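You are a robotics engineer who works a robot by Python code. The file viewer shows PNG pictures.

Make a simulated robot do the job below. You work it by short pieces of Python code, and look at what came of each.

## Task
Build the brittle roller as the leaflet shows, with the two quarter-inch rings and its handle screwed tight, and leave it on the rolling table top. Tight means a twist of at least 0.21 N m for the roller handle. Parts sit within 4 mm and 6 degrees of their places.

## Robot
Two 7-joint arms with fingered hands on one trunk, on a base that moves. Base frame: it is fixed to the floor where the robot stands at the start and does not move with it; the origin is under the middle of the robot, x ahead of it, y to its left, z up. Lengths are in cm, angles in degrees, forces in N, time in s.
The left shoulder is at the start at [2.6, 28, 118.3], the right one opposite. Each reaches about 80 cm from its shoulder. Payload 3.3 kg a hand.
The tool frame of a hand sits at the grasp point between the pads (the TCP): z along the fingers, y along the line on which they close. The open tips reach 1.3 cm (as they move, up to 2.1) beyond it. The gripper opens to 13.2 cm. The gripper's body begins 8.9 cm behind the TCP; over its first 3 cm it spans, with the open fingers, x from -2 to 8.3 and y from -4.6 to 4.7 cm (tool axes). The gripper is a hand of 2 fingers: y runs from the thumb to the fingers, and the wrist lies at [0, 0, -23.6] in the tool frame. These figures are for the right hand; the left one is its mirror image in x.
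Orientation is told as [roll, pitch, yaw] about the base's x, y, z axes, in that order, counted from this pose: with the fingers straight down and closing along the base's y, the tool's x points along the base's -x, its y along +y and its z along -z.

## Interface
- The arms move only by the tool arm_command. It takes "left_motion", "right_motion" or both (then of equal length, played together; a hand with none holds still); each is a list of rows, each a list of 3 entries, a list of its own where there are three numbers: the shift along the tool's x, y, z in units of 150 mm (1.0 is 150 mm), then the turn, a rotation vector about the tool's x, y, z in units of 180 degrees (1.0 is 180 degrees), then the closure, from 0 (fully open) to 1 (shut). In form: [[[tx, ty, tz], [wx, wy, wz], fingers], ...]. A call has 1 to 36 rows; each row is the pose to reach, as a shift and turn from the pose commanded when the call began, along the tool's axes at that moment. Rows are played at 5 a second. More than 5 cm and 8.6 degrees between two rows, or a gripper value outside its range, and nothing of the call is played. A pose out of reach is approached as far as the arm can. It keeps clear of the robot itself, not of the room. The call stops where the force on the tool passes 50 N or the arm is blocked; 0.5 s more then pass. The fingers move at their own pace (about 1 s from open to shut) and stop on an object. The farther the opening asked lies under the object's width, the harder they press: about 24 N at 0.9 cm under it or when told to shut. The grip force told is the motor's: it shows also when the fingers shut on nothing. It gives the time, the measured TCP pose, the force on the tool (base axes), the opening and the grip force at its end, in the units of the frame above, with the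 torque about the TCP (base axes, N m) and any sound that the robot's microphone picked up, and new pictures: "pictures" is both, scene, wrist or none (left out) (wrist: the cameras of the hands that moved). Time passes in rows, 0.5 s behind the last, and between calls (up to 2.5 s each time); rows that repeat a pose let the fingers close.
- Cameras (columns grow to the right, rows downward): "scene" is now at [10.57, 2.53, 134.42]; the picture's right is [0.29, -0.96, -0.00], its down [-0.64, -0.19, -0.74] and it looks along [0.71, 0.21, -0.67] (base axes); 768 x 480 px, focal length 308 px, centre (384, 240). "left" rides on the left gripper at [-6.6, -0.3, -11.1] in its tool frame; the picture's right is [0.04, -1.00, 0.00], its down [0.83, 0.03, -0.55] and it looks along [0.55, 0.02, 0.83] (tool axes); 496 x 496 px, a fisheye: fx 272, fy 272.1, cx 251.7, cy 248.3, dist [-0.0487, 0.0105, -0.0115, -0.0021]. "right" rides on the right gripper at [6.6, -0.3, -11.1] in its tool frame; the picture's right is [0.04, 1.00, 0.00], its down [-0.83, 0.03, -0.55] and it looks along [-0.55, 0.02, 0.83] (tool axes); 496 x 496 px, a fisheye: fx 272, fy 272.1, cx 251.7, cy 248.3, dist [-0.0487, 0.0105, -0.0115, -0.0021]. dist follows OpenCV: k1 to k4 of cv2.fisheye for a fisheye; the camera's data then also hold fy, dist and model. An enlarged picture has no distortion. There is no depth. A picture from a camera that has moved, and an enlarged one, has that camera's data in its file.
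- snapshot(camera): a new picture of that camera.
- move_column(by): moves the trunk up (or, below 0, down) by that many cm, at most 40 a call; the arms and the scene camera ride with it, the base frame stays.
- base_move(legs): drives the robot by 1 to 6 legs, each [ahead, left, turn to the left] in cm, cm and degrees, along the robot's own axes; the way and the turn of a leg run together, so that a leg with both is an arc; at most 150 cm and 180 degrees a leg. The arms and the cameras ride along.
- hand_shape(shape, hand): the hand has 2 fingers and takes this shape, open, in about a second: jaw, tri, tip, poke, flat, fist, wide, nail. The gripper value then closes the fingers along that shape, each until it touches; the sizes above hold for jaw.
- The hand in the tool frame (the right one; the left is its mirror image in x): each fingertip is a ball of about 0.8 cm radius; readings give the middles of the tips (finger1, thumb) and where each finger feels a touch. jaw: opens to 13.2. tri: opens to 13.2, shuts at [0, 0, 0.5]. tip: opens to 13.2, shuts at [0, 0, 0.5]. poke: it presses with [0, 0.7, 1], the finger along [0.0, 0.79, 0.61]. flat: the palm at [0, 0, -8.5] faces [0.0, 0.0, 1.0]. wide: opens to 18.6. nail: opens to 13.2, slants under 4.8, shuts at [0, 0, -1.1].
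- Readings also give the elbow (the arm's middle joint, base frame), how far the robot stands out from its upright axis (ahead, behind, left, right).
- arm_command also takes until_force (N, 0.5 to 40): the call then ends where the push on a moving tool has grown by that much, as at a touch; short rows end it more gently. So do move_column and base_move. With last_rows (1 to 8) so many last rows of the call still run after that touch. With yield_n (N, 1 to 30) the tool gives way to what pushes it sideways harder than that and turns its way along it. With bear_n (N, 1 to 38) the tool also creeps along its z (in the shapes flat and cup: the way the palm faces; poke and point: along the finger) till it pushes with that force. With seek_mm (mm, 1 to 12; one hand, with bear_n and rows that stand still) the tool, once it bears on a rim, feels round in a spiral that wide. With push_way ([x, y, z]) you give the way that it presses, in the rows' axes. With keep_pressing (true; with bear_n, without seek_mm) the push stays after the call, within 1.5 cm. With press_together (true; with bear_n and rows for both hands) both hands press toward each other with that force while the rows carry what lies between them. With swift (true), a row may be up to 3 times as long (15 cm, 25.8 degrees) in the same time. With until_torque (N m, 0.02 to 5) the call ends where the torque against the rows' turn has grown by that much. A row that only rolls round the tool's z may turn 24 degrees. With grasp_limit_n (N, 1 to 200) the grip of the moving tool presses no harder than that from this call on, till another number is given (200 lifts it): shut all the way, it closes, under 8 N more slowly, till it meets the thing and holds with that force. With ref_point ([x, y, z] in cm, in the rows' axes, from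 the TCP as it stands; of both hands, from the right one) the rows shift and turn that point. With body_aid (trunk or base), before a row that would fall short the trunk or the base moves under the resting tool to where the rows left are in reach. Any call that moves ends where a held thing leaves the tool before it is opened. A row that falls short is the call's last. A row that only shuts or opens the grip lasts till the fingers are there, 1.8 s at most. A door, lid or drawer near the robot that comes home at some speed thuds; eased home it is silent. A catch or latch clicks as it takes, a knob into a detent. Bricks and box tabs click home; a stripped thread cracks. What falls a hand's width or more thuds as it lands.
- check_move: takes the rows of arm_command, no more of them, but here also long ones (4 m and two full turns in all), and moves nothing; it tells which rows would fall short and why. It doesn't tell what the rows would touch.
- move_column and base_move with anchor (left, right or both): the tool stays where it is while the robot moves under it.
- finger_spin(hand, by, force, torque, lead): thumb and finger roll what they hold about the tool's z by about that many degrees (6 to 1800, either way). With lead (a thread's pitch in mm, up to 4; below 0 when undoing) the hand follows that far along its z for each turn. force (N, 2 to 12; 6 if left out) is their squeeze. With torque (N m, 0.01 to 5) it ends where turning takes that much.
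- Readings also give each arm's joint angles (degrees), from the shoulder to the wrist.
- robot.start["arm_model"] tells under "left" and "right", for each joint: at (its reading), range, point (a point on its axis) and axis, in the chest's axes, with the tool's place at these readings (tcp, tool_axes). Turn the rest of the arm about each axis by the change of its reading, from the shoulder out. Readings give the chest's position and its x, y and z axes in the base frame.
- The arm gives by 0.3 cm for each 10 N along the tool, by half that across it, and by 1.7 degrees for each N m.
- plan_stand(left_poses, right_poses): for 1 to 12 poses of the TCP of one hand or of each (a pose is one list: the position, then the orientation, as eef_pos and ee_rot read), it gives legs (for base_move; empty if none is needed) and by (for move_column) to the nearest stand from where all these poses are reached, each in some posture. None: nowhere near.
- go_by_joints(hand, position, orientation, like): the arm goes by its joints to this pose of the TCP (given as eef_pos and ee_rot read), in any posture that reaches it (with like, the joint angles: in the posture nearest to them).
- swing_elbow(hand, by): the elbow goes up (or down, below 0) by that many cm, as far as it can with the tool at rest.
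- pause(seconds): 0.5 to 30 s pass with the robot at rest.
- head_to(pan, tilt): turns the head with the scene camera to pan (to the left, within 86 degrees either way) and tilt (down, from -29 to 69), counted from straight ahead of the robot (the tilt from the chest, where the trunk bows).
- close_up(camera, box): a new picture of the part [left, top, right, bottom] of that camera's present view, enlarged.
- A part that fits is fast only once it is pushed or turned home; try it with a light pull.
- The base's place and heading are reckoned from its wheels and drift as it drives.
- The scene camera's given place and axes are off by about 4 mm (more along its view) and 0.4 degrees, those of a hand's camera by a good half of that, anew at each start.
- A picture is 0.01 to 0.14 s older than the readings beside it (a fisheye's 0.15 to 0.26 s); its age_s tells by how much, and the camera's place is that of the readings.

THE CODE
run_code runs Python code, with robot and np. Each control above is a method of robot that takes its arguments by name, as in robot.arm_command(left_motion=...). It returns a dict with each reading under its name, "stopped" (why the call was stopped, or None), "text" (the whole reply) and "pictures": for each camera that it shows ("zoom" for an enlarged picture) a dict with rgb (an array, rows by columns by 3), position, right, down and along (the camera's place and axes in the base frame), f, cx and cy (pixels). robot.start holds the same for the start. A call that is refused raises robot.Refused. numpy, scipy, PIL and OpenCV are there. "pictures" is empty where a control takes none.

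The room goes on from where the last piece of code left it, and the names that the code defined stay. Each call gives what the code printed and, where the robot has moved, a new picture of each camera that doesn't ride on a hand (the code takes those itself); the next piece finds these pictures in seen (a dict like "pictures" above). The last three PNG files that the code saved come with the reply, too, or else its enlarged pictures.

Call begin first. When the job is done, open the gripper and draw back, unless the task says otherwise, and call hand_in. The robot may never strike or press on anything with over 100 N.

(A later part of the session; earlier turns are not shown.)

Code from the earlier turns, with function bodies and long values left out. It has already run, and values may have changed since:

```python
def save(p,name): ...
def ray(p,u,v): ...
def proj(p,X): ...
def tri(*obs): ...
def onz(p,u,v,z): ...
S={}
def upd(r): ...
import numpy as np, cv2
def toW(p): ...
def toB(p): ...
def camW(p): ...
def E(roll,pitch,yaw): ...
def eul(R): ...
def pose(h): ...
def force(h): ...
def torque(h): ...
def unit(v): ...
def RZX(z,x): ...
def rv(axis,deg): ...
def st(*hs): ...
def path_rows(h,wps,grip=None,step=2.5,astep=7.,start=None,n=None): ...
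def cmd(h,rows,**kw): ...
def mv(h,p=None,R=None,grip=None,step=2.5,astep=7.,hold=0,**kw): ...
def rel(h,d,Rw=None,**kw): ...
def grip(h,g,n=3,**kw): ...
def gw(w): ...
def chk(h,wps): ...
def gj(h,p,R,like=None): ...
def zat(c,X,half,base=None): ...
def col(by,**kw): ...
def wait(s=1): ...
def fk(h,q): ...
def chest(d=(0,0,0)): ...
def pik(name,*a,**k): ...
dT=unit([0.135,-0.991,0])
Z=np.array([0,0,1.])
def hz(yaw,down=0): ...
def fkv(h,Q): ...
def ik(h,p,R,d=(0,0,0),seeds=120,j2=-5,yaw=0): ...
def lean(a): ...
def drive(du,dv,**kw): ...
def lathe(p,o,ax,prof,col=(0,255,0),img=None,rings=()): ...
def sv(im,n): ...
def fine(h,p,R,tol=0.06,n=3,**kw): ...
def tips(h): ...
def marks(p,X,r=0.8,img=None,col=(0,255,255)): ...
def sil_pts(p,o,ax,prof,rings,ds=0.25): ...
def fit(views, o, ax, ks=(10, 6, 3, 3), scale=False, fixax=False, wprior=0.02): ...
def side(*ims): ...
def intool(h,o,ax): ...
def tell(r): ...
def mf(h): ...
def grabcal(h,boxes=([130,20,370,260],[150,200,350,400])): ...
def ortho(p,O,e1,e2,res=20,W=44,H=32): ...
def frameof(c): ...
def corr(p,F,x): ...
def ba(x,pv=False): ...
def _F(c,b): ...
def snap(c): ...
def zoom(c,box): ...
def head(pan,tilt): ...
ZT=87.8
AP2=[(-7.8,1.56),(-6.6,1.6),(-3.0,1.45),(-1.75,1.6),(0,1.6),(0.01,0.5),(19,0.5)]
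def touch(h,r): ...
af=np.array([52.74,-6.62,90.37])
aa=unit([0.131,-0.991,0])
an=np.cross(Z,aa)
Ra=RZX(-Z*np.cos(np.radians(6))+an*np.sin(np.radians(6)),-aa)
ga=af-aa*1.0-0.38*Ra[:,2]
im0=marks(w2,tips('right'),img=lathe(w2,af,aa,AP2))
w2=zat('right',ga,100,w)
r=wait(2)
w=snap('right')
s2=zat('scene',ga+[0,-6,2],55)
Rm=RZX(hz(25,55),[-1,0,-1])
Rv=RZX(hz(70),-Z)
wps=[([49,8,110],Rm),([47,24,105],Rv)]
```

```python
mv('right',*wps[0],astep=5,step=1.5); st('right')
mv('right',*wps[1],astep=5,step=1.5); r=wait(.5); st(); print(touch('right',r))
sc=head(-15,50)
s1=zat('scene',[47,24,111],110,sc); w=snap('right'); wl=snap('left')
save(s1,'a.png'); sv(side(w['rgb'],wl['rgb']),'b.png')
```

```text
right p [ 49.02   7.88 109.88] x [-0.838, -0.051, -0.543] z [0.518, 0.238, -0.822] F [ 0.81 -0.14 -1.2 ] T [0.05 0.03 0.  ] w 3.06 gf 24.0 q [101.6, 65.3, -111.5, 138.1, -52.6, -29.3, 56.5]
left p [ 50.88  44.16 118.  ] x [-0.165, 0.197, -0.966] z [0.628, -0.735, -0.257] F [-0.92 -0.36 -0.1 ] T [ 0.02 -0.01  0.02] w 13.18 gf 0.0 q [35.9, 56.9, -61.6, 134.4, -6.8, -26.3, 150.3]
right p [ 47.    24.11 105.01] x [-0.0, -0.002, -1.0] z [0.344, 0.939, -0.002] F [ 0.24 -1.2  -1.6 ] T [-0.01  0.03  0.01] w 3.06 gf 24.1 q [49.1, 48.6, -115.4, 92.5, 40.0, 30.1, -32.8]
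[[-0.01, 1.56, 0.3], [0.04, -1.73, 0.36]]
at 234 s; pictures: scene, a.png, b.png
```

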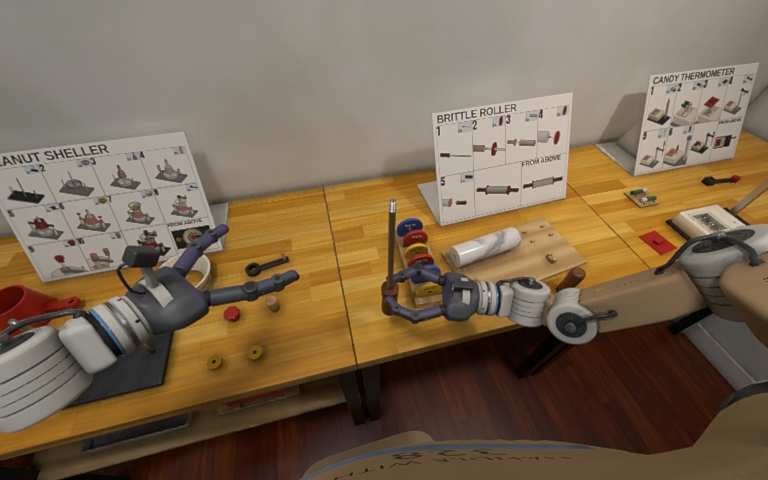

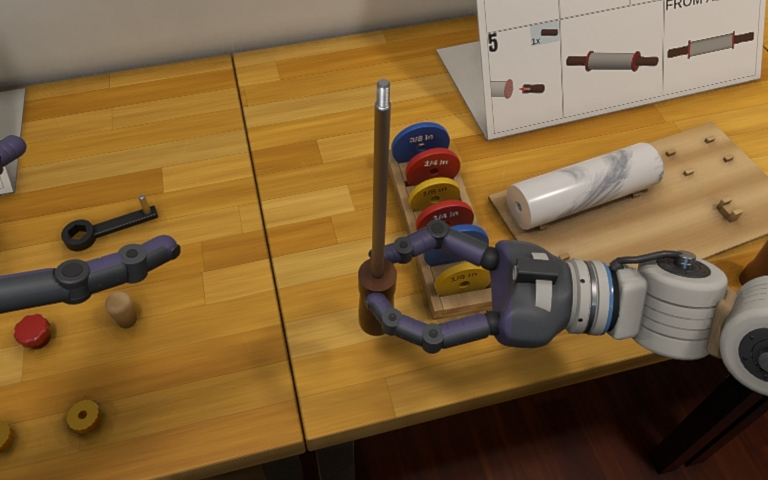

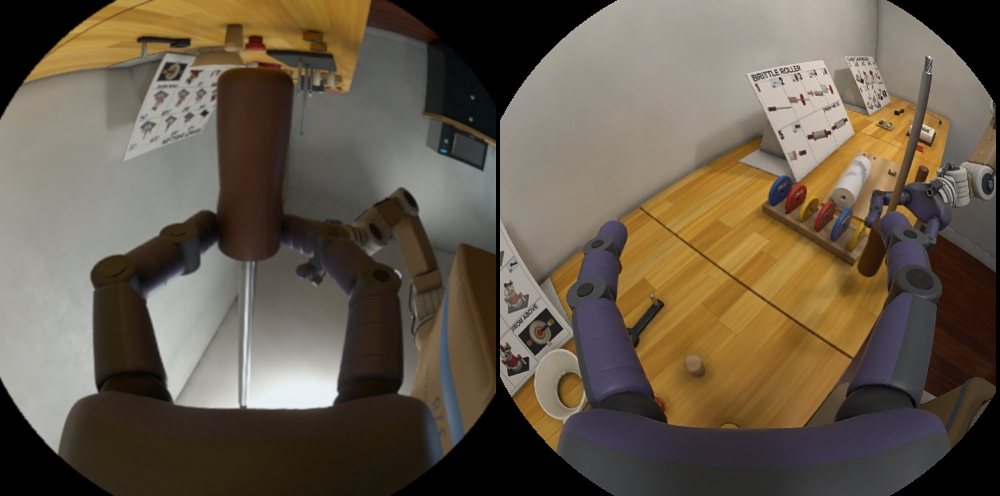

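```python
RL=RZX(hz(-65,15),-Z)
p,R=pose('right'); fc=p+R@np.array([-1.0,-0.15,0.33]); print(fc)
gl=fc-3.2*Z-0.35*RL[:,2]
mv('left',gl-10*RL[:,2]+[0,0,6],RL,grip=gw(7),until_force=5); wait(.5); st()
wl=snap('left'); l1=zat('left',fc+[0,0,6],150,wl)
s1=zat('scene',fc+[0,0,7],75); w=snap('right'); w1=zat('right',fc,140,w)
sv(side(lathe(l1,fc,Z,AP2),lathe(w1,fc,Z,AP2)),'a.png'); sv(lathe(s1,fc,Z,AP2),'b.png')
```

```text
[ 47.17  24.41 106.06]
left p [ 42.92  33.58 111.46] x [-0.109, 0.235, -0.966] z [0.405, -0.877, -0.259] F [ 0.66  0.26 -0.7 ] T [-0.   -0.01 -0.05] w 6.99 gf 0.1 q [28.7, 41.0, -69.4, 127.2, -7.1, -21.8, 132.8]
right p [ 46.92  24.12 105.05] x [-0.0, -0.0, -1.0] z [0.344, 0.939, -0.0] F [-0.42  0.29 -1.2 ] T [-0.05 -0.01 -0.01] w 3.06 gf 24.4 q [49.2, 48.7, -115.4, 92.6, 39.9, 30.1, -32.8]
at 241 s; pictures: scene, a.png, b.png
```

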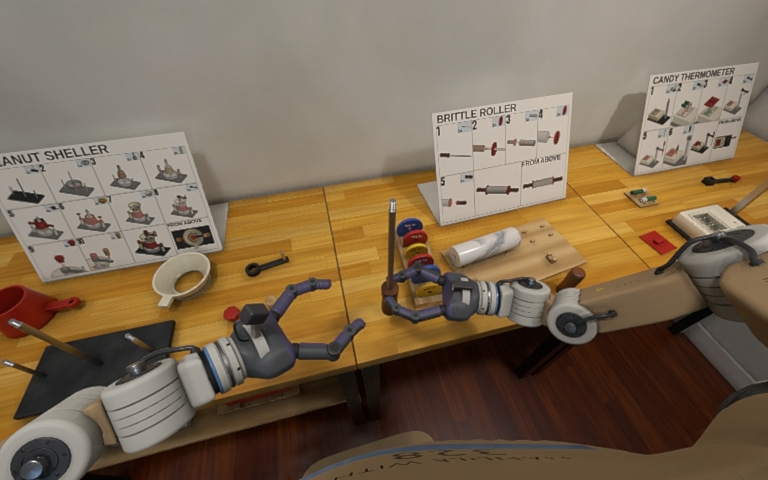

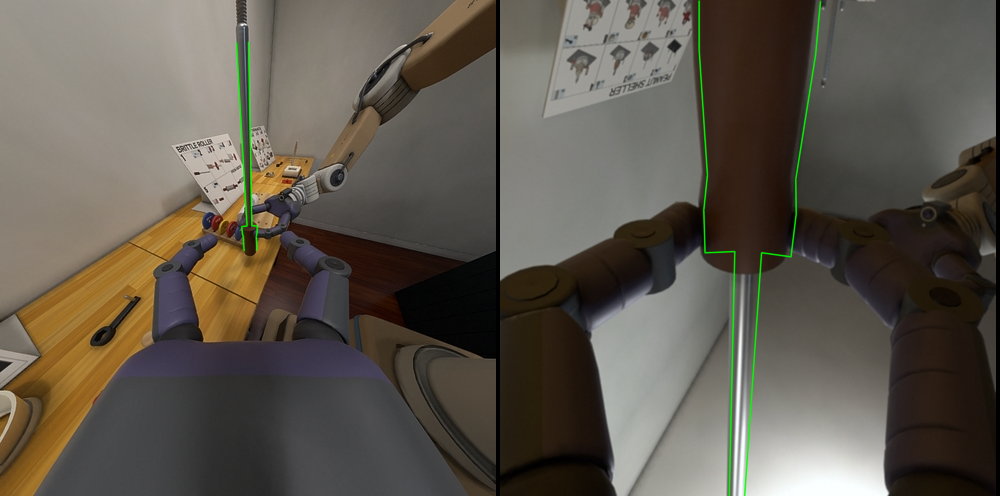

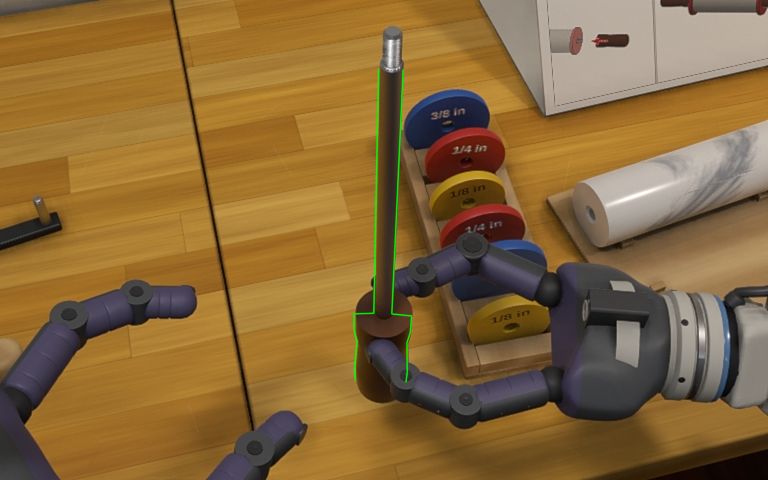

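```python
Rv=RZX(hz(88),-Z); RL2=RZX(hz(-88,15),-Z)
mv('right',[47,24,106],Rv,astep=4,until_force=5); fine('right',np.array([47,24,106]),Rv)
p,R=pose('right'); fc=p+R@np.array([-1.0,-0.15,0.33]); print(fc)
gl=fc-3.4*Z-0.3*RL2[:,2]
mv('left',gl-5*RL2[:,2],RL2,grip=gw(5.5),until_force=4,astep=5); fine('left',gl-5*RL2[:,2],RL2); wait(.5); st()
p,R=pose('right'); fc=p+R@np.array([-1.0,-0.15,0.33])
wl=snap('left'); l1=zat('left',fc+[0,0,-3],80,wl)
s1=zat('scene',fc+[0,2,-2],40)
sv(side(marks(s1,np.r_[tips('left'),tips('right')],img=lathe(s1,fc,Z,AP2)),marks(l1,tips('left'),img=lathe(l1,fc,Z,AP2))),'a.png')
```

```text
[ 47.17  24.37 106.98]
left p [ 46.99  29.56 104.9 ] x [-0.007, 0.257, -0.966] z [0.03, -0.966, -0.257] F [ 0.01 -0.22 -0.2 ] T [-0.05  0.03  0.02] w 5.56 gf 0.2 q [45.3, 26.9, -75.6, 87.4, -24.3, 17.2, 130.6]
right p [ 47.01  24.01 105.97] x [0.001, 0.001, -1.0] z [0.03, 1.0, 0.001] F [-0.41  0.07 -1.6 ] T [0.01 0.02 0.  ] w 3.05 gf 24.5 q [56.0, 43.8, -114.5, 78.3, 32.4, 52.4, -24.8]
at 250 s; pictures: scene, a.png
```

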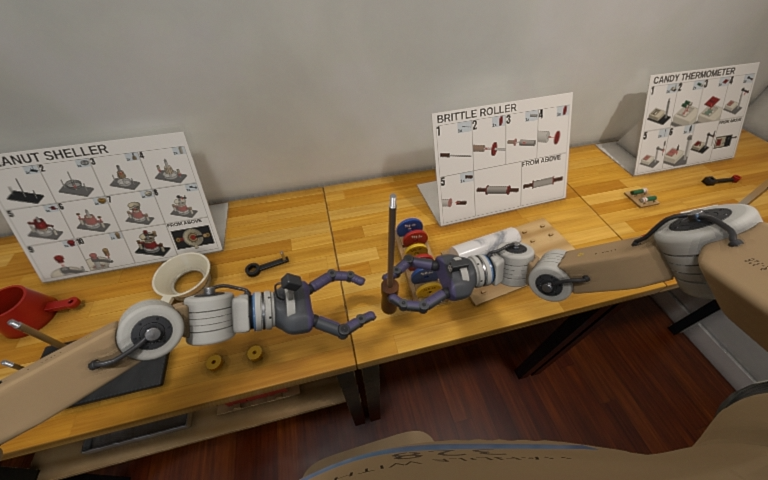

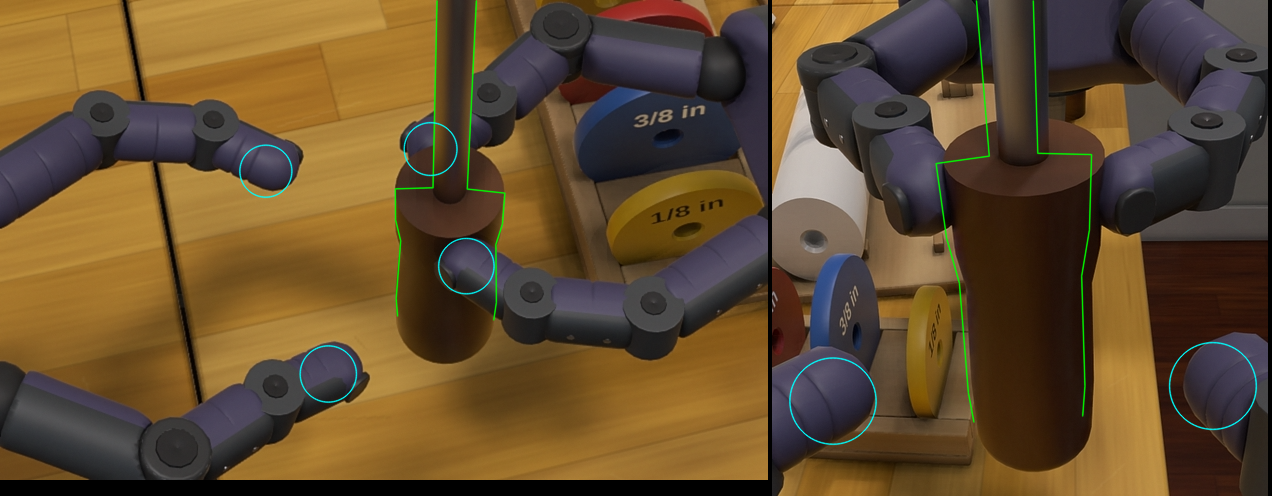

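```python
gl=fc+[-0.14,0,-3.4]-0.25*RL2[:,2]
mv('left',gl,RL2,step=0.6,until_force=2.5); fine('left',gl,RL2); st(); print(gl)
if not S['stopped']:
    r=cmd('left',[[[0,0,0],[0,0,0],g] for g in (gw(4.6),gw(3.8),gw(3.2),gw(2.7),gw(2.2),gw(1.6),gw(1.6),gw(1.6))]); st(); print(touch('left',r),S['left_fingertips'],mf('left'),mf('right'))
wl=snap('left'); l1=zat('left',fc+[0,0,-3],90,wl)
s1=zat('scene',fc+[0,0,-2],35)
sv(side(s1['rgb'],l1['rgb']),'a.png')
```

```text
left p [ 47.04  24.56 103.58] x [-0.012, 0.26, -0.965] z [0.039, -0.965, -0.26] F [-0.47  0.43  0.3 ] T [-0.02 -0.01 -0.02] w 5.56 gf 0.0 q [44.5, 18.1, -76.2, 80.4, -23.5, 14.6, 128.9]
right p [ 47.01  23.99 105.97] x [0.002, 0.003, -1.0] z [0.031, 1.0, 0.003] F [ 0.79  0.31 -1.7 ] T [ 0.02 -0.01 -0.05] w 3.05 gf 24.1 q [56.0, 43.9, -114.5, 78.3, 32.4, 52.4, -24.8]
[ 47.02  24.58 103.64]
left p [ 47.05  24.52 103.57] x [-0.012, 0.26, -0.965] z [0.039, -0.965, -0.26] F [ 0.45  0.78 -0.4 ] T [-0.01  0.02 -0.01] w 3.05 gf 23.7 q [44.5, 18.0, -76.3, 80.3, -23.4, 14.6, 128.9]
right p [ 47.    24.02 105.98] x [0.001, 0.005, -1.0] z [0.03, 1.0, 0.005] F [-0.14  0.17 -1.1 ] T [0.01 0.03 0.01] w 3.06 gf 23.8 q [56.0, 43.8, -114.5, 78.4, 32.4, 52.3, -24.8]
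[[-0.01, 1.54, 0.24], [-0.02, -1.54, 0.22]] [[-0.04, 1.96, 0.42], [-0.03, -2.1, 0.31]] [ 0.46 -0.25  0.17] [-0.47  0.2  -1.51]
at 257 s; pictures: scene, a.png
```

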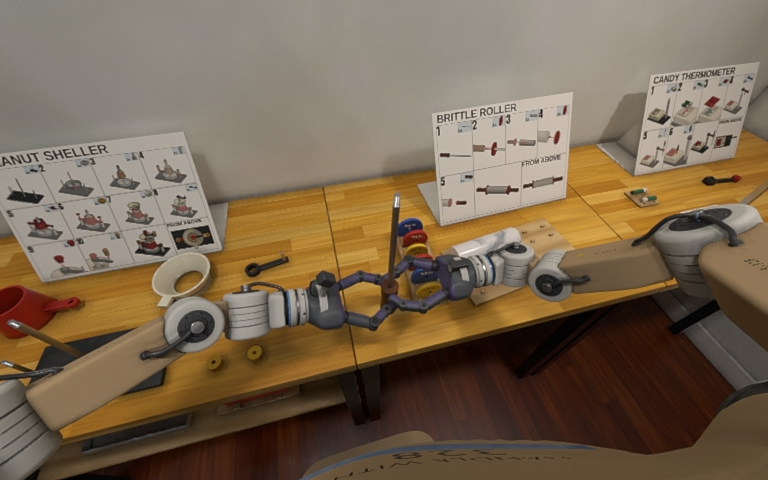

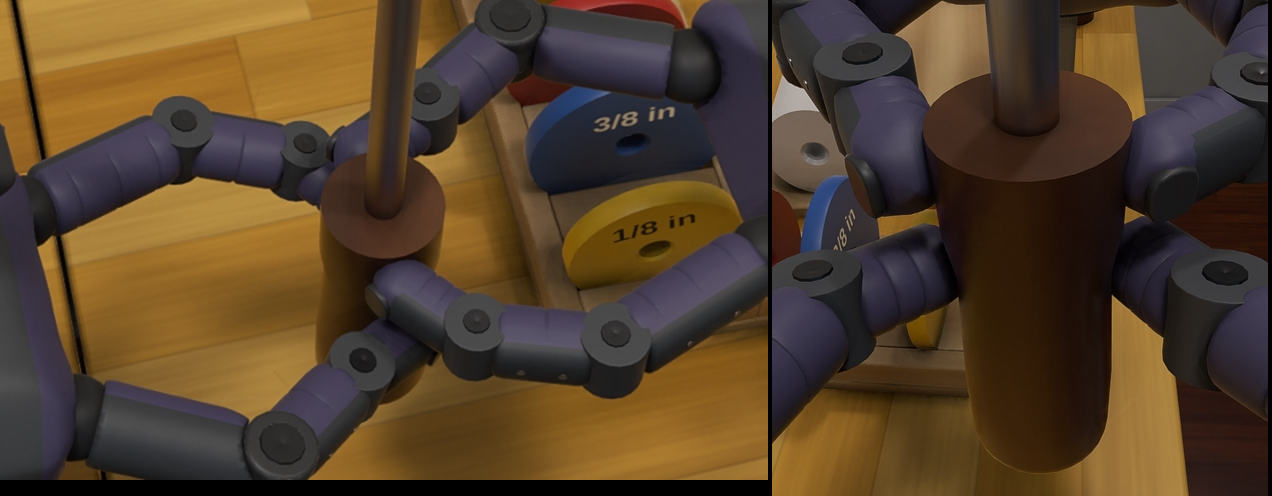

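```python
cmd('right',[[[0,0,0],[0,0,0],gw(w)] for w in (2.4,2.9,3.4,4,5,6,7)])
p,R=pose('right'); mv('right',p-8*R[:,2]+[0,0,3],step=1.2); r=wait(1); st(); print(touch('left',r),S['left_fingertips'],mf('left'))
s1=zat('scene',fc+[0,0,7],80); wl=snap('left'); l1=zat('left',fc+[0,0,-3],90,wl)
sv(side(lathe(s1,fc,Z,AP2),l1['rgb']),'a.png')
```

```text
left p [ 47.08  24.56 103.56] x [-0.012, 0.26, -0.965] z [0.039, -0.965, -0.26] F [-0.29 -0.42  0.4 ] T [-0.01 -0.03  0.  ] w 3.05 gf 23.9 q [44.6, 18.1, -76.2, 80.2, -23.5, 14.8, 128.9]
right p [ 46.83  16.   108.79] x [0.002, 0.003, -1.0] z [0.031, 1.0, 0.003] F [ 0.01 -0.22  0.4 ] T [-0.02  0.02 -0.02] w 6.86 gf 0.0 q [57.9, 54.9, -112.3, 79.4, 32.3, 62.5, -21.5]
[[0.0, 1.53, 0.33], [-0.07, -1.61, 0.18]] [[-0.04, 1.96, 0.42], [-0.03, -2.1, 0.31]] [-0.24 -0.18  0.07]
at 263 s; pictures: scene, a.png
```

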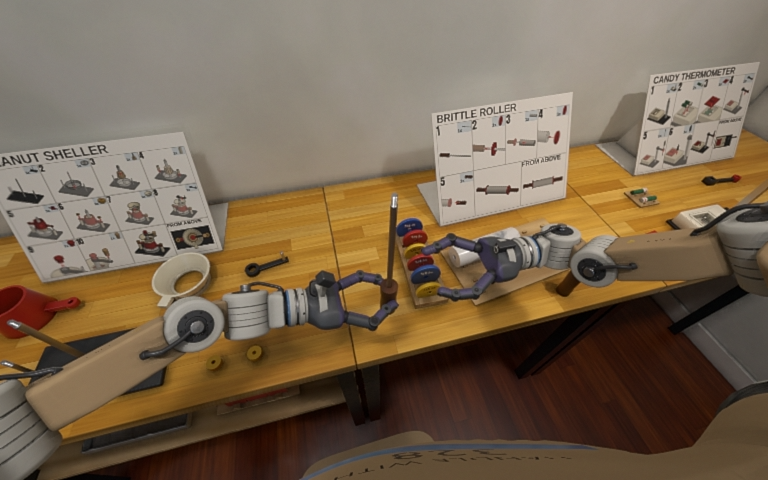

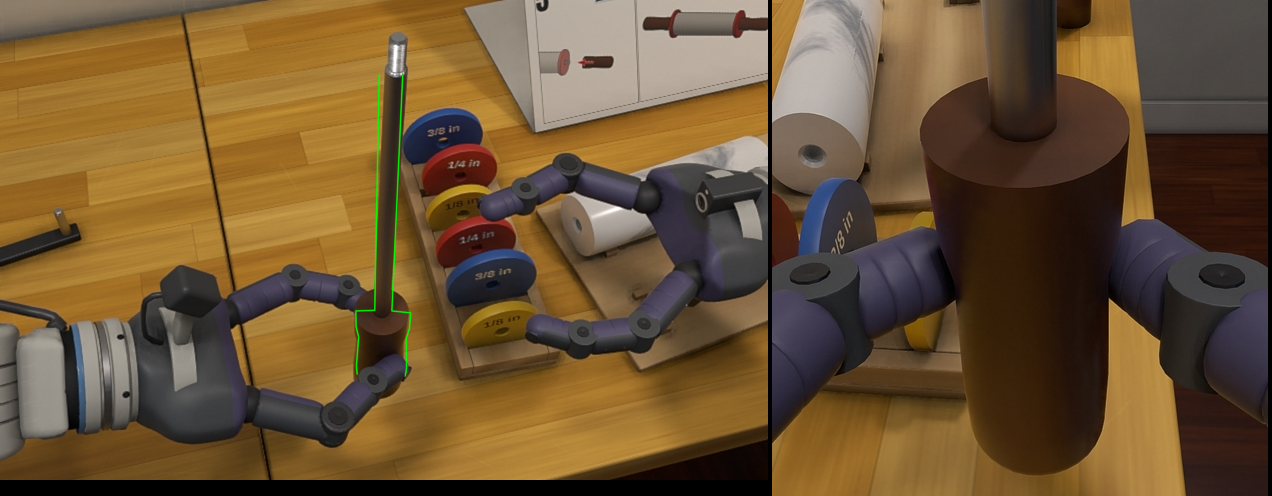

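```python
print(chest()[0])
A=np.array([47,25.5,ZT])
for dz in(0,4):
    d=(0,0,dz); print('== dz',dz)
    pik('hold','left',A+[0,0,5.3],RZX(hz(-62,15),-Z),d)
    pik('low','right',A+[0,0,9.3],RZX(hz(75,15),Z),d)
    pik('high ring','right',A+[0,0,32],RZX(hz(75,15),Z),d)
    pik('high','right',A+[0,0,41],RZX(hz(75),Z),d)
    pik('screw','right',A+[0,0,39],RZX(-Z,[-1,0,0]),d)
    pik('screw0','right',A+[0,0,35],RZX(-Z,[-1,0,0]),d)
    pik('ringfar','right',[67,12,92],RZX(hz(0,72),[-1,0,0]),d)
    pik('ringnear','right',[60,12,92],RZX(hz(0,72),[-1,0,0]),d)
    pik('barrel','right',[61.1,-5.3,91.8],RZX(lean(12),-dT),d)
```

```text
[ 11.21  34.7  137.97]
== dz 0
hold 
    m 18 [ 25.  13. -83.  72.  10.   5. 122.] elbow [ 25.  67. 112.]
low 
    m 49 [ 29.  44. -72.  85. -13.  28. 123.] elbow [ 25. -12. 118.]
    m 29 [ 12.  29. -25.  79. -55.  17.  98.] elbow [ 21.  -6. 113.]
high ring 
    m 21 [ 22.  41. -15. 123. -60.   6. 149.] elbow [ 24. -12. 118.]
    m 16 [ 49.  63. -63. 125. -22.  10. 156.] elbow [ 26. -18. 129.]
high 
    m 17 [ 20.  35.  -3. 127. -58.  12. 154.] elbow [ 24. -10. 117.]
    m 12 [ 46.  65. -57. 128. -10.  15. 160.] elbow [ 24. -19. 129.]
    m 8 [  92.   66. -117.  128.   17.   15.  164.] elbow [ 27. -19. 137.]
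screw 
    m 8 [ 136.    3. -114.   91.  -69.   46.   87.] elbow [ 34.   8. 158.]
screw0 
    m 10 [ 128.    5. -109.   94.  -73.   37.   89.] elbow [ 37.   7. 155.]
ringfar 
    m 16 [ 59.  11. -54.  35. -54. -40.  -5.] elbow [ 39.   4. 125.]
    m 14 [  72.    9. -101.   36.  -52.   -8.   28.] elbow [ 41.   5. 129.]
    m 9 [ 42.   4. -14.  49. -26. -70. -54.] elbow [ 34.   6. 118.]
ringnear 
    m 29 [  73.   24. -102.   72.  -55.  -23.   45.] elbow [ 39.  -3. 129.]
    m 19 [ 36.  14. -23.  69. -65. -69.  -8.] elbow [ 32.   1. 116.]
    m 8 [ 24.   3.  -8.  78. -29. -82. -54.] elbow [ 27.   6. 113.]
barrel 
    m 29 [ 71.  37. -96.  50. -55.  -2.  97.] elbow [ 37.  -8. 130.]
    m 26 [ 39.  21.   6.  49. -58. -70.  34.] elbow [ 32.  -4. 119.]
    m 17 [ 55.  34. -49.  43. -67. -30.  71.] elbow [ 35.  -8. 125.]
== dz 4
hold 
    m 12 [ 23.   7. -81.  57.  10.  15. 121.] elbow [ 24.  64. 115.]
    m 4 [  41.   -1. -137.   47.   48.   -3.  167.] elbow [ 30.  61. 119.]
low 
    m 44 [ 31.  39. -80.  74.  -5.  34. 124.] elbow [ 26. -10. 121.]
    m 32 [ 15.  27. -33.  66. -52.  24.  92.] elbow [ 22.  -5. 117.]
    m 13 [  52.   32. -133.   68.   45.   27.  159.] elbow [ 32.  -7. 125.]
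high ring 
    m 25 [ 17.  39. -15. 119. -59.   6. 140.] elbow [ 22. -11. 121.]
    m 23 [ 45.  61. -67. 121. -18.  11. 149.] elbow [ 25. -18. 131.]
    m 16 [  86.   59. -124.  121.   12.   11.  156.] elbow [ 30. -17. 139.]
high 
    m 21 [ 15.  34.  -4. 123. -57.  14. 145.] elbow [ 22.  -9. 119.]
    m 20 [ 34.  61. -49. 124. -14.  18. 152.] elbow [ 23. -18. 130.]
    m 15 [ 70.  66. -99. 124.  11.  18. 157.] elbow [ 26. -19. 136.]
screw 
    m 10 [ 128.    5. -109.   94.  -73.   37.   89.] elbow [ 37.   7. 159.]
screw0 
    m 10 [ 124.    5. -111.   97.  -68.   31.   92.] elbow [ 38.   7. 157.]
ringfar 
    m 11 [ 53.   6. -38.  26. -37. -46. -31.] elbow [ 37.   6. 126.]
    m 4 [  68.   -1. -123.   18.  -42.   10.   36.] elbow [ 39.  10. 130.]
    m 3 [ 41.  -2.  -9.  40.  -3. -62. -78.] elbow [ 34.   8. 122.]
ringnear 
    m 28 [ 58.  23. -82.  63. -54. -32.  26.] elbow [ 37.  -2. 128.]
    m 22 [ 37.  17. -36.  63. -52. -59. -10.] elbow [ 32.  -0. 121.]
    m 8 [ 23.   3. -12.  71. -13. -75. -65.] elbow [ 27.   6. 116.]
barrel 
    m 34 [ 66.  31. -97.  38. -50.   1.  92.] elbow [ 37.  -6. 131.]
    m 30 [ 44.  25. -16.  35. -54. -50.  40.] elbow [ 33.  -5. 125.]
    m 16 [ 33.  11.  16.  51. -20. -74.  -7.] elbow [ 31.   0. 120.]
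at 263 s; pictures: none, as the robot has not moved
```

```python
RL=RZX(hz(-62,15),-Z)
pl=A+[0,0,5.3+1.5]-0.2*hz(-62)
mv('left',pl,RL,step=1.2,astep=3,until_force=4); st('left')
# right hand: camera on top, looking at the shaft from the right
p,R=pose('right')
wps=[([48,8,116],R@rv([0,0,1],90)),([47,10,116],RZX(hz(85,0),Z))]
chk('right',wps)
wps2=[([48,8,116],R@rv([0,0,1],-90)),([47,10,116],RZX(hz(85,0),Z))]
chk('right',wps2)
```

```text
left p [46.84 25.73 94.64] x [-0.126, 0.23, -0.965] z [0.451, -0.853, -0.262] F [-0.2   0.53  0.4 ] T [-0.01 -0.02  0.01] w 3.04 gf 23.8 q [21.8, 15.0, -75.0, 78.5, 3.8, 1.7, 117.2]
every row is in reach
right fingertips at the last pose, as now bent (base frame): [[52.6, 20.7, 116.2], [44.5, 17.9, 116.2]]
every row is in reach
right fingertips at the last pose, as now bent (base frame): [[52.6, 20.7, 116.2], [44.5, 17.9, 116.2]]
at 267 s; pictures: scene
```

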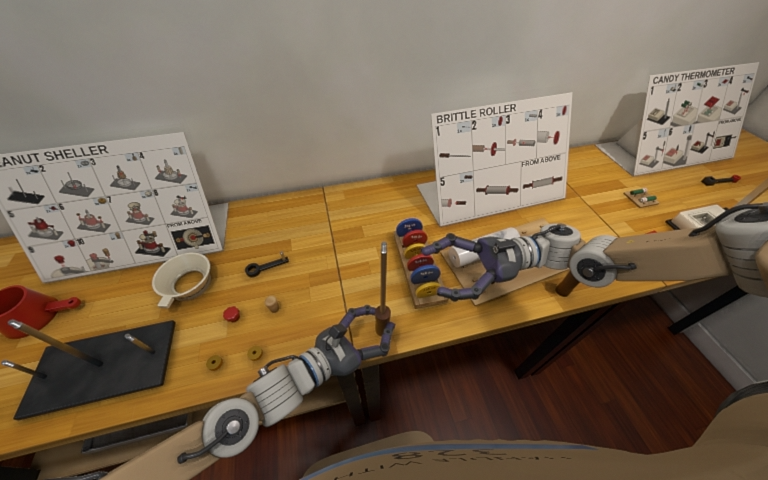

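```python
wps=[([47,9,115],R@rv([0,0,1],90)),([47,12,112],RZX(hz(85,0),Z))]
cmd('right',path_rows('right',wps,grip=0,astep=7.5)); wait(.6); st()
def axle_guess():
    p,R=pose('left'); return p+0.2*R[:,2]+3.4*Z
fc=axle_guess()
w=snap('right'); sc=snap('scene')
wt=zat('right',fc+20*Z,42,w); wf=zat('right',fc,42,w); stp=zat('scene',fc+20*Z,22,sc); sf=zat('scene',fc,22,sc)
sv(side(wt['rgb'],stp['rgb']),'a.png'); sv(side(wf['rgb'],sf['rgb']),'b.png')
```

```text
left p [46.83 25.71 94.66] x [-0.126, 0.23, -0.965] z [0.451, -0.853, -0.262] F [0.04 0.09 0.5 ] T [ 0.    0.01 -0.01] w 3.04 gf 24.1 q [21.8, 15.0, -75.0, 78.3, 3.8, 1.8, 117.2]
right p [ 46.97  11.99 112.25] x [0.001, 0.003, 1.0] z [0.089, 0.996, -0.003] F [0.21 0.23 0.2 ] T [-0.01 -0.01 -0.01] w 13.16 gf 0.1 q [37.3, 64.1, -66.7, 86.1, -17.0, 64.0, 132.2]
at 273 s; pictures: scene, a.png, b.png
```

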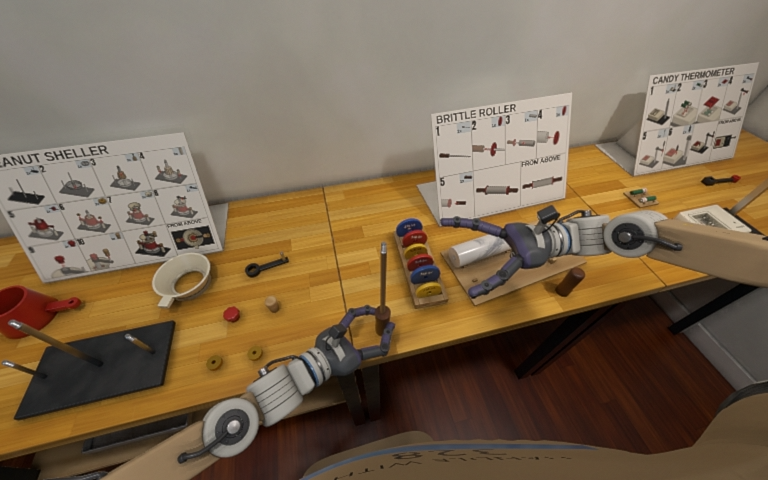

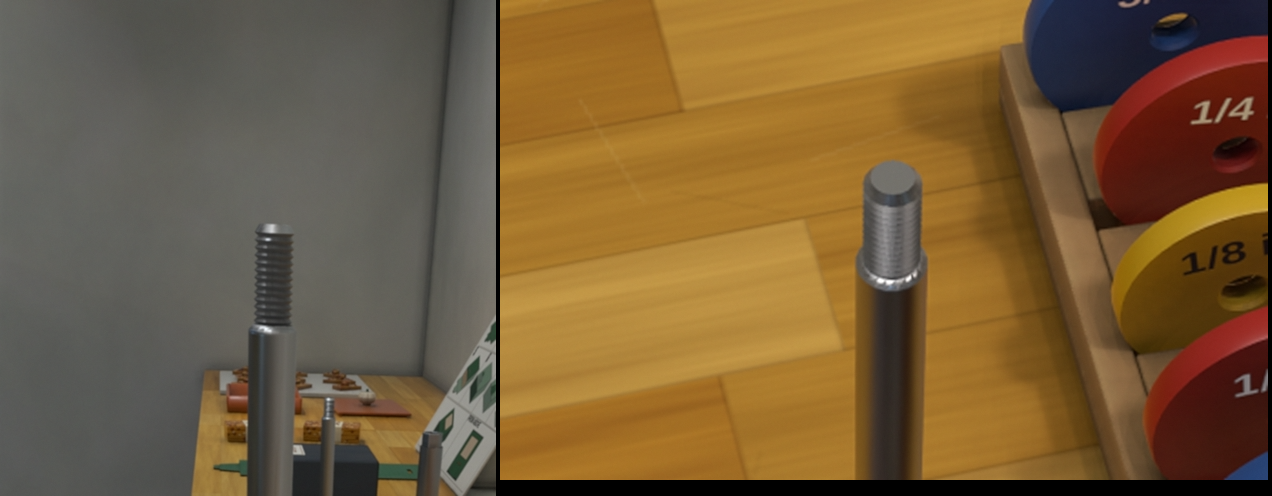

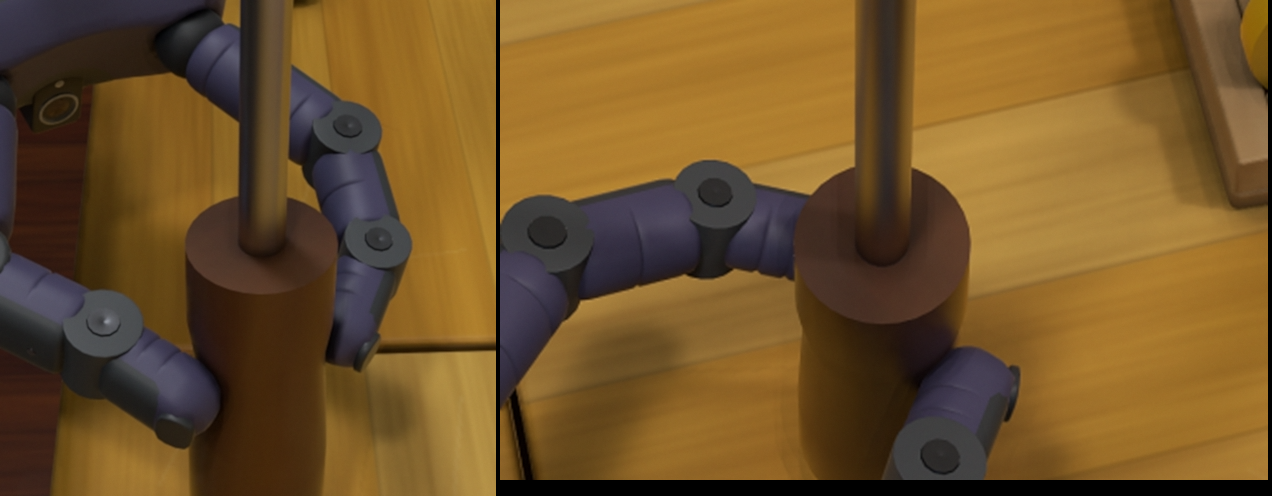

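```python
T,e=tri((wt,274,224),(stp,393,181)); Fc,e2_=tri((wf,261.5,244),(sf,382,243)); Sh,e3=tri((wt,272,327),(stp,391,265))
ax=unit(T-Fc); print(T,e,Fc,e2_,Sh,e3,np.linalg.norm(T-Fc),np.linalg.norm(Sh-Fc),ax.round(4).tolist())
p,R=pose('left'); FcL,axL=intool('left',Fc,ax); print(FcL,axL)
def rot_between(a,b):
    c=np.cross(a,b); s=np.linalg.norm(c)
    return np.eye(3) if s<1e-9 else rv(c,np.degrees(np.arctan2(s,a@b)))
RL=rot_between(ax,Z)@R
mv('left',p,RL,hold=2); fine('left',p,RL,tol=0.1); st('left')
rel('left',[0,0,-2.6],step=0.12,until_force=3); r=wait(1); st('left'); print(mf('left'),touch('left',r))
```

```text
[ 47.19  25.36 118.97] [0.06 0.06] [47.03 25.59 97.84] [0.06 0.06] [ 47.17  25.4  117.21] [0.07 0.07] 21.132771588741896 19.37448096962325 [0.0077, -0.0105, 0.9999]
[-3.12  0.11 -0.64] [-0.97 -0.   -0.25]
left p [46.72 25.7  94.67] x [-0.112, 0.218, -0.969] z [0.449, -0.859, -0.245] F [0.07 0.41 0.3 ] T [ 0.05 -0.01 -0.02] w 3.04 gf 23.7 q [21.4, 14.8, -74.9, 77.4, 4.3, 3.7, 116.5]
STOPPED: stopped in row 15 (left hand): the force on the tool changed by as much as was asked; the commanded pose now l
left p [46.75 25.76 93.21] x [-0.111, 0.217, -0.97] z [0.448, -0.86, -0.244] F [-0.77  0.23  3.  ] T [-0.03 -0.03 -0.01] w 3.05 gf 24.0 q [21.1, 13.1, -74.8, 72.6, 4.4, 7.0, 116.0]
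[-0.31 -0.5   2.67] [[-0.02, 1.46, 0.29], [-0.07, -1.67, 0.24]]
at 280 s; pictures: scene
```

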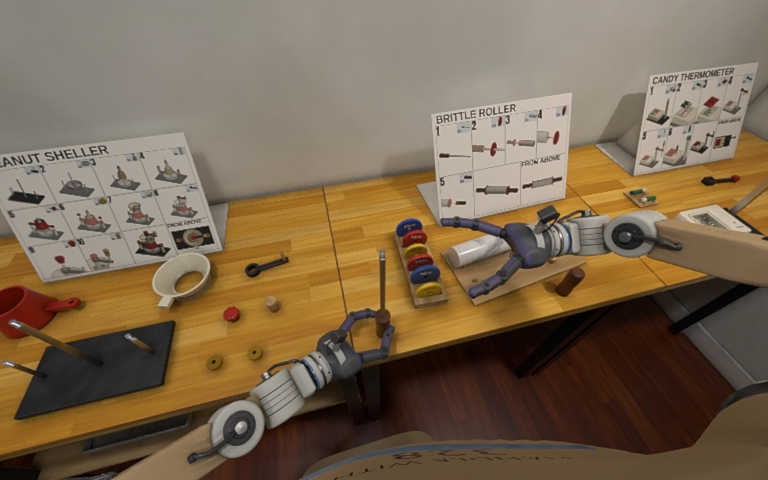

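```python
fc=axle_guess()
w=snap('right'); sc=snap('scene')
wt=zat('right',fc+20*Z,42,w); wf=zat('right',fc,42,w); stp=zat('scene',fc+20*Z,22,sc); sf=zat('scene',fc,22,sc)
sv(side(wt['rgb'],stp['rgb']),'a.png'); sv(side(wf['rgb'],sf['rgb']),'b.png')
rs=zat('scene',[63.5,12.5,92],32,sc); rw=zat('right',[63.5,12.5,92],70,w)
sv(side(rw['rgb'],rs['rgb']),'c.png')
```

```text
at 280 s; pictures: a.png, b.png, c.png
```

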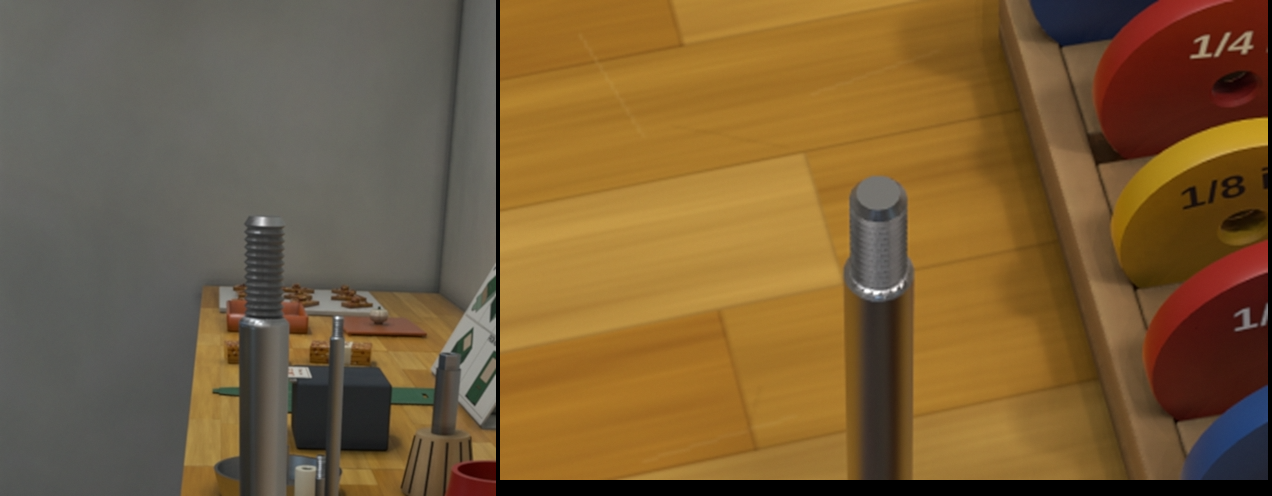

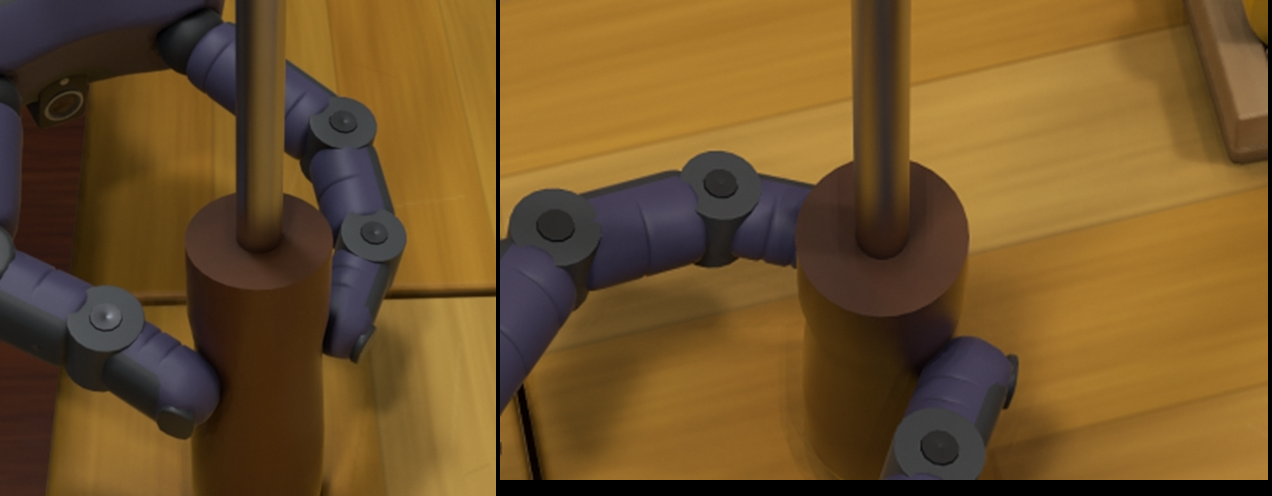

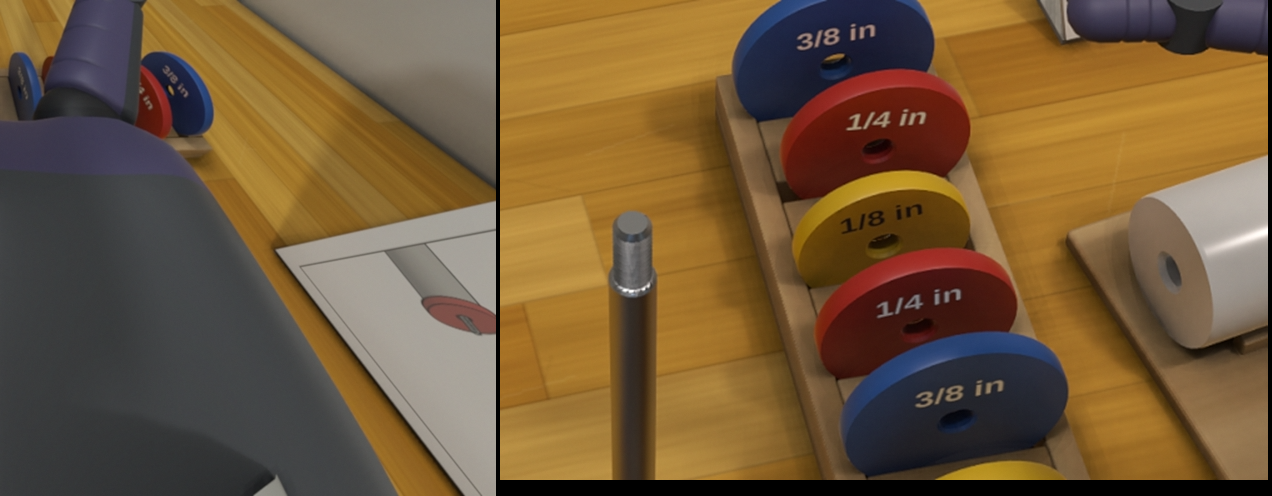

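```python
T,e=tri((wt,264,217),(stp,378,196)); Fc,e2_=tri((wf,259.5,240),(sf,382,235)); ax=unit(T-Fc); print(T,e,Fc,e2_,ax.round(4).tolist())
Rr=RZX(hz(0,75),[-1,0,0])
wps=[([52,4,110],RZX(hz(60,60),[0,1,0.5])),([59,9,104],Rr)]
cmd('right',path_rows('right',wps,astep=6.5),until_force=6); wait(.6); st()
w=snap('right'); rw=zat('right',[63.5,12.5,92],85,w); sv(side(w['rgb'],rw['rgb']),'a.png')
```

```text
[ 46.95  25.63 117.57] [0.05 0.05] [47.   25.59 96.43] [0.06 0.06] [-0.002, 0.0018, 1.0]
left p [46.73 25.76 93.23] x [-0.111, 0.217, -0.97] z [0.45, -0.859, -0.244] F [-0.11 -0.5   0.1 ] T [-0.03 -0.02  0.01] w 3.04 gf 23.7 q [20.9, 13.1, -74.7, 72.9, 4.4, 6.7, 115.7]
right p [ 59.05   8.94 103.91] x [-0.966, -0.005, -0.259] z [0.259, -0.006, -0.966] F [ 0.24 -0.44 -0.6 ] T [ 0.    0.01 -0.03] w 13.16 gf 0.0 q [92.6, 32.0, -105.3, 90.3, -68.3, -11.1, 57.7]
at 289 s; pictures: scene, a.png
```

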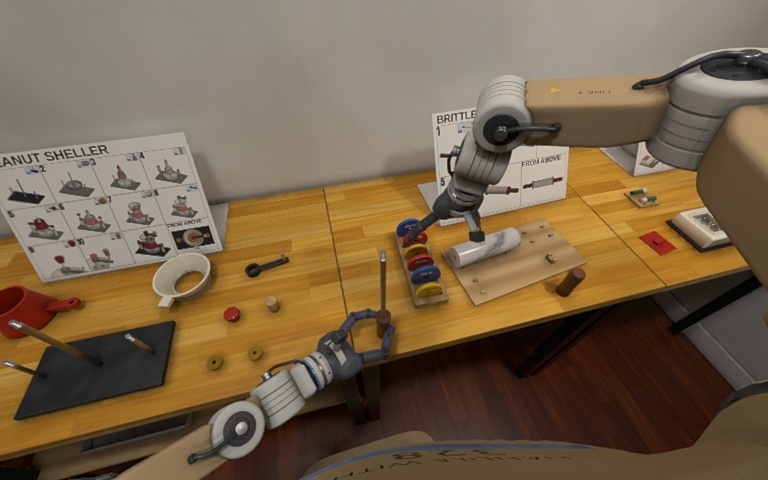

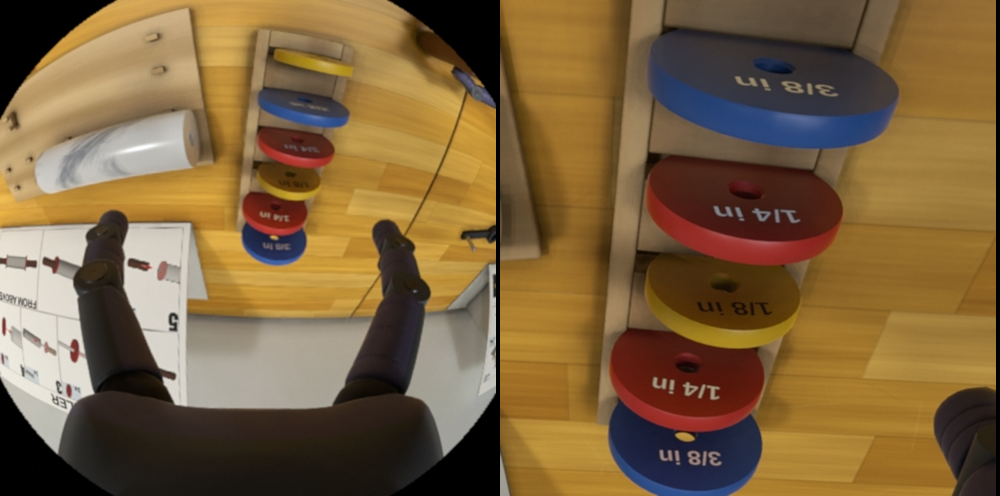

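```python
f2,e=tri((rw,187,364),(rs,377,150)); f1,e1_=tri((rw,245,189),(rs,418,326)); print(f2,e,f1,e1_)
rwf=zat('right',f2,48,w); rwn=zat('right',f1,58,w)
Rs=RZX(hz(30,65),[-0.1,-1,0])
mv('right',[64,10,101],Rs,until_force=5); wait(.6); st('right')
w=snap('right'); rwf2=zat('right',f2,58,w); rwn2=zat('right',f1,62,w)
sv(side(rwf['rgb'],rwf2['rgb']),'a.png'); sv(side(rwn['rgb'],rwn2['rgb']),'b.png')
```

```text
[67.16 11.58 92.07] [0.01 0.01] [59.46 12.73 92.29] [0.11 0.11]
right p [ 63.96  10.06 101.15] x [-0.014, -0.971, -0.237] z [0.366, 0.216, -0.905] F [-0.49 -0.11  0.1 ] T [ 0.01 -0.    0.  ] w 13.16 gf 0.1 q [93.4, 34.3, -120.9, 83.0, -37.6, -2.7, -36.2]
at 293 s; pictures: scene, a.png, b.png
```

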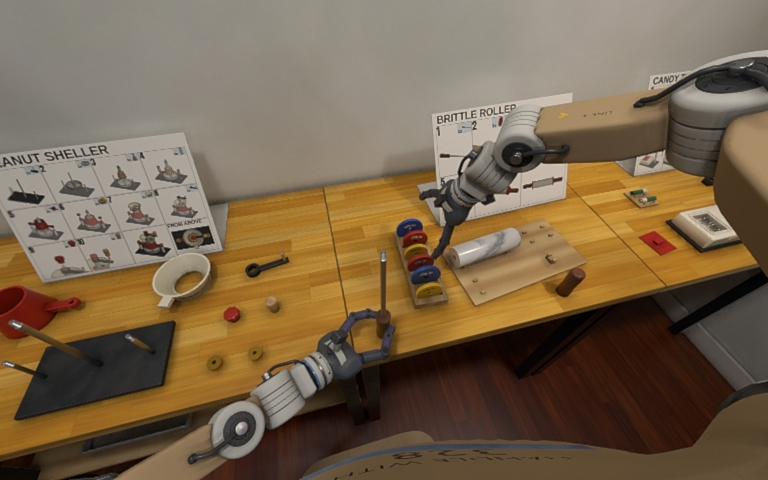

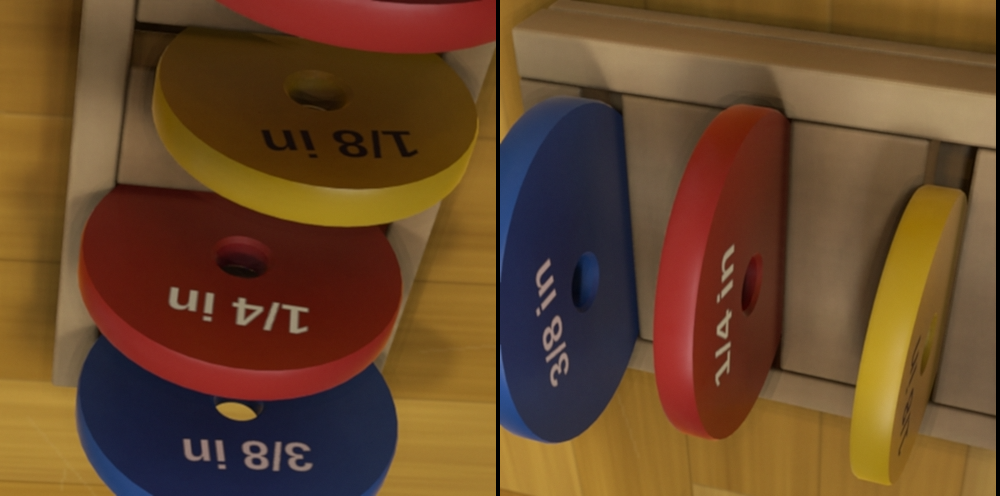

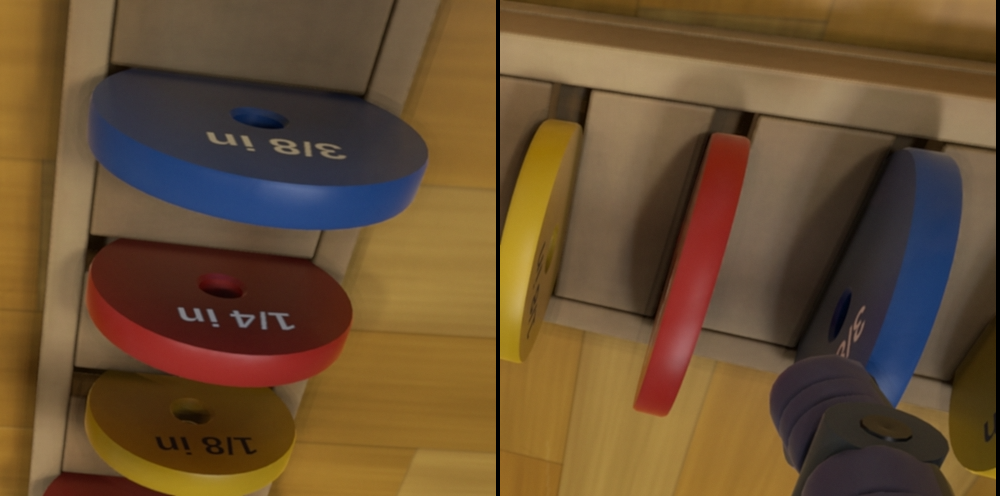

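```python
RR=3.385
f2,e=tri((rwf,242,258),(rwf2,252,285),(rs,377,150)); print(f2,e)
arcs=[(0.0,RR,-80,80),(0.8,RR,-80,80)]
o2,a2,ims=fit([(rwf,[],arcs+[(0,0.6)]),(rwf2,[],arcs+[(0,0.6)]),(rs,[],arcs+[(0,0.6)])],f2,[1,0,0],ks=(12,8,4,3),scale=True)
sv(side(*ims),'a.png')
o1,a1,ims=fit([(rwn,[],arcs+[(0,0.6)]),(rwn2,[],arcs),(rs,[],arcs+[(0,0.6)])],f1,[1,0,0],ks=(14,8,4,3),scale=True)
sv(side(*ims),'b.png')
```

```text
[66.95 11.63 92.29] [0.06 0.03 0.05]
fit o [66.94 11.61 92.34] ax [0.9977, -0.0662, 0.0144] scale 0.957 med res 0.61
fit o [59.43 12.74 92.26] ax [0.998, -0.0625, 0.0079] scale 0.966 med res 0.54
at 293 s; pictures: a.png, b.png
```

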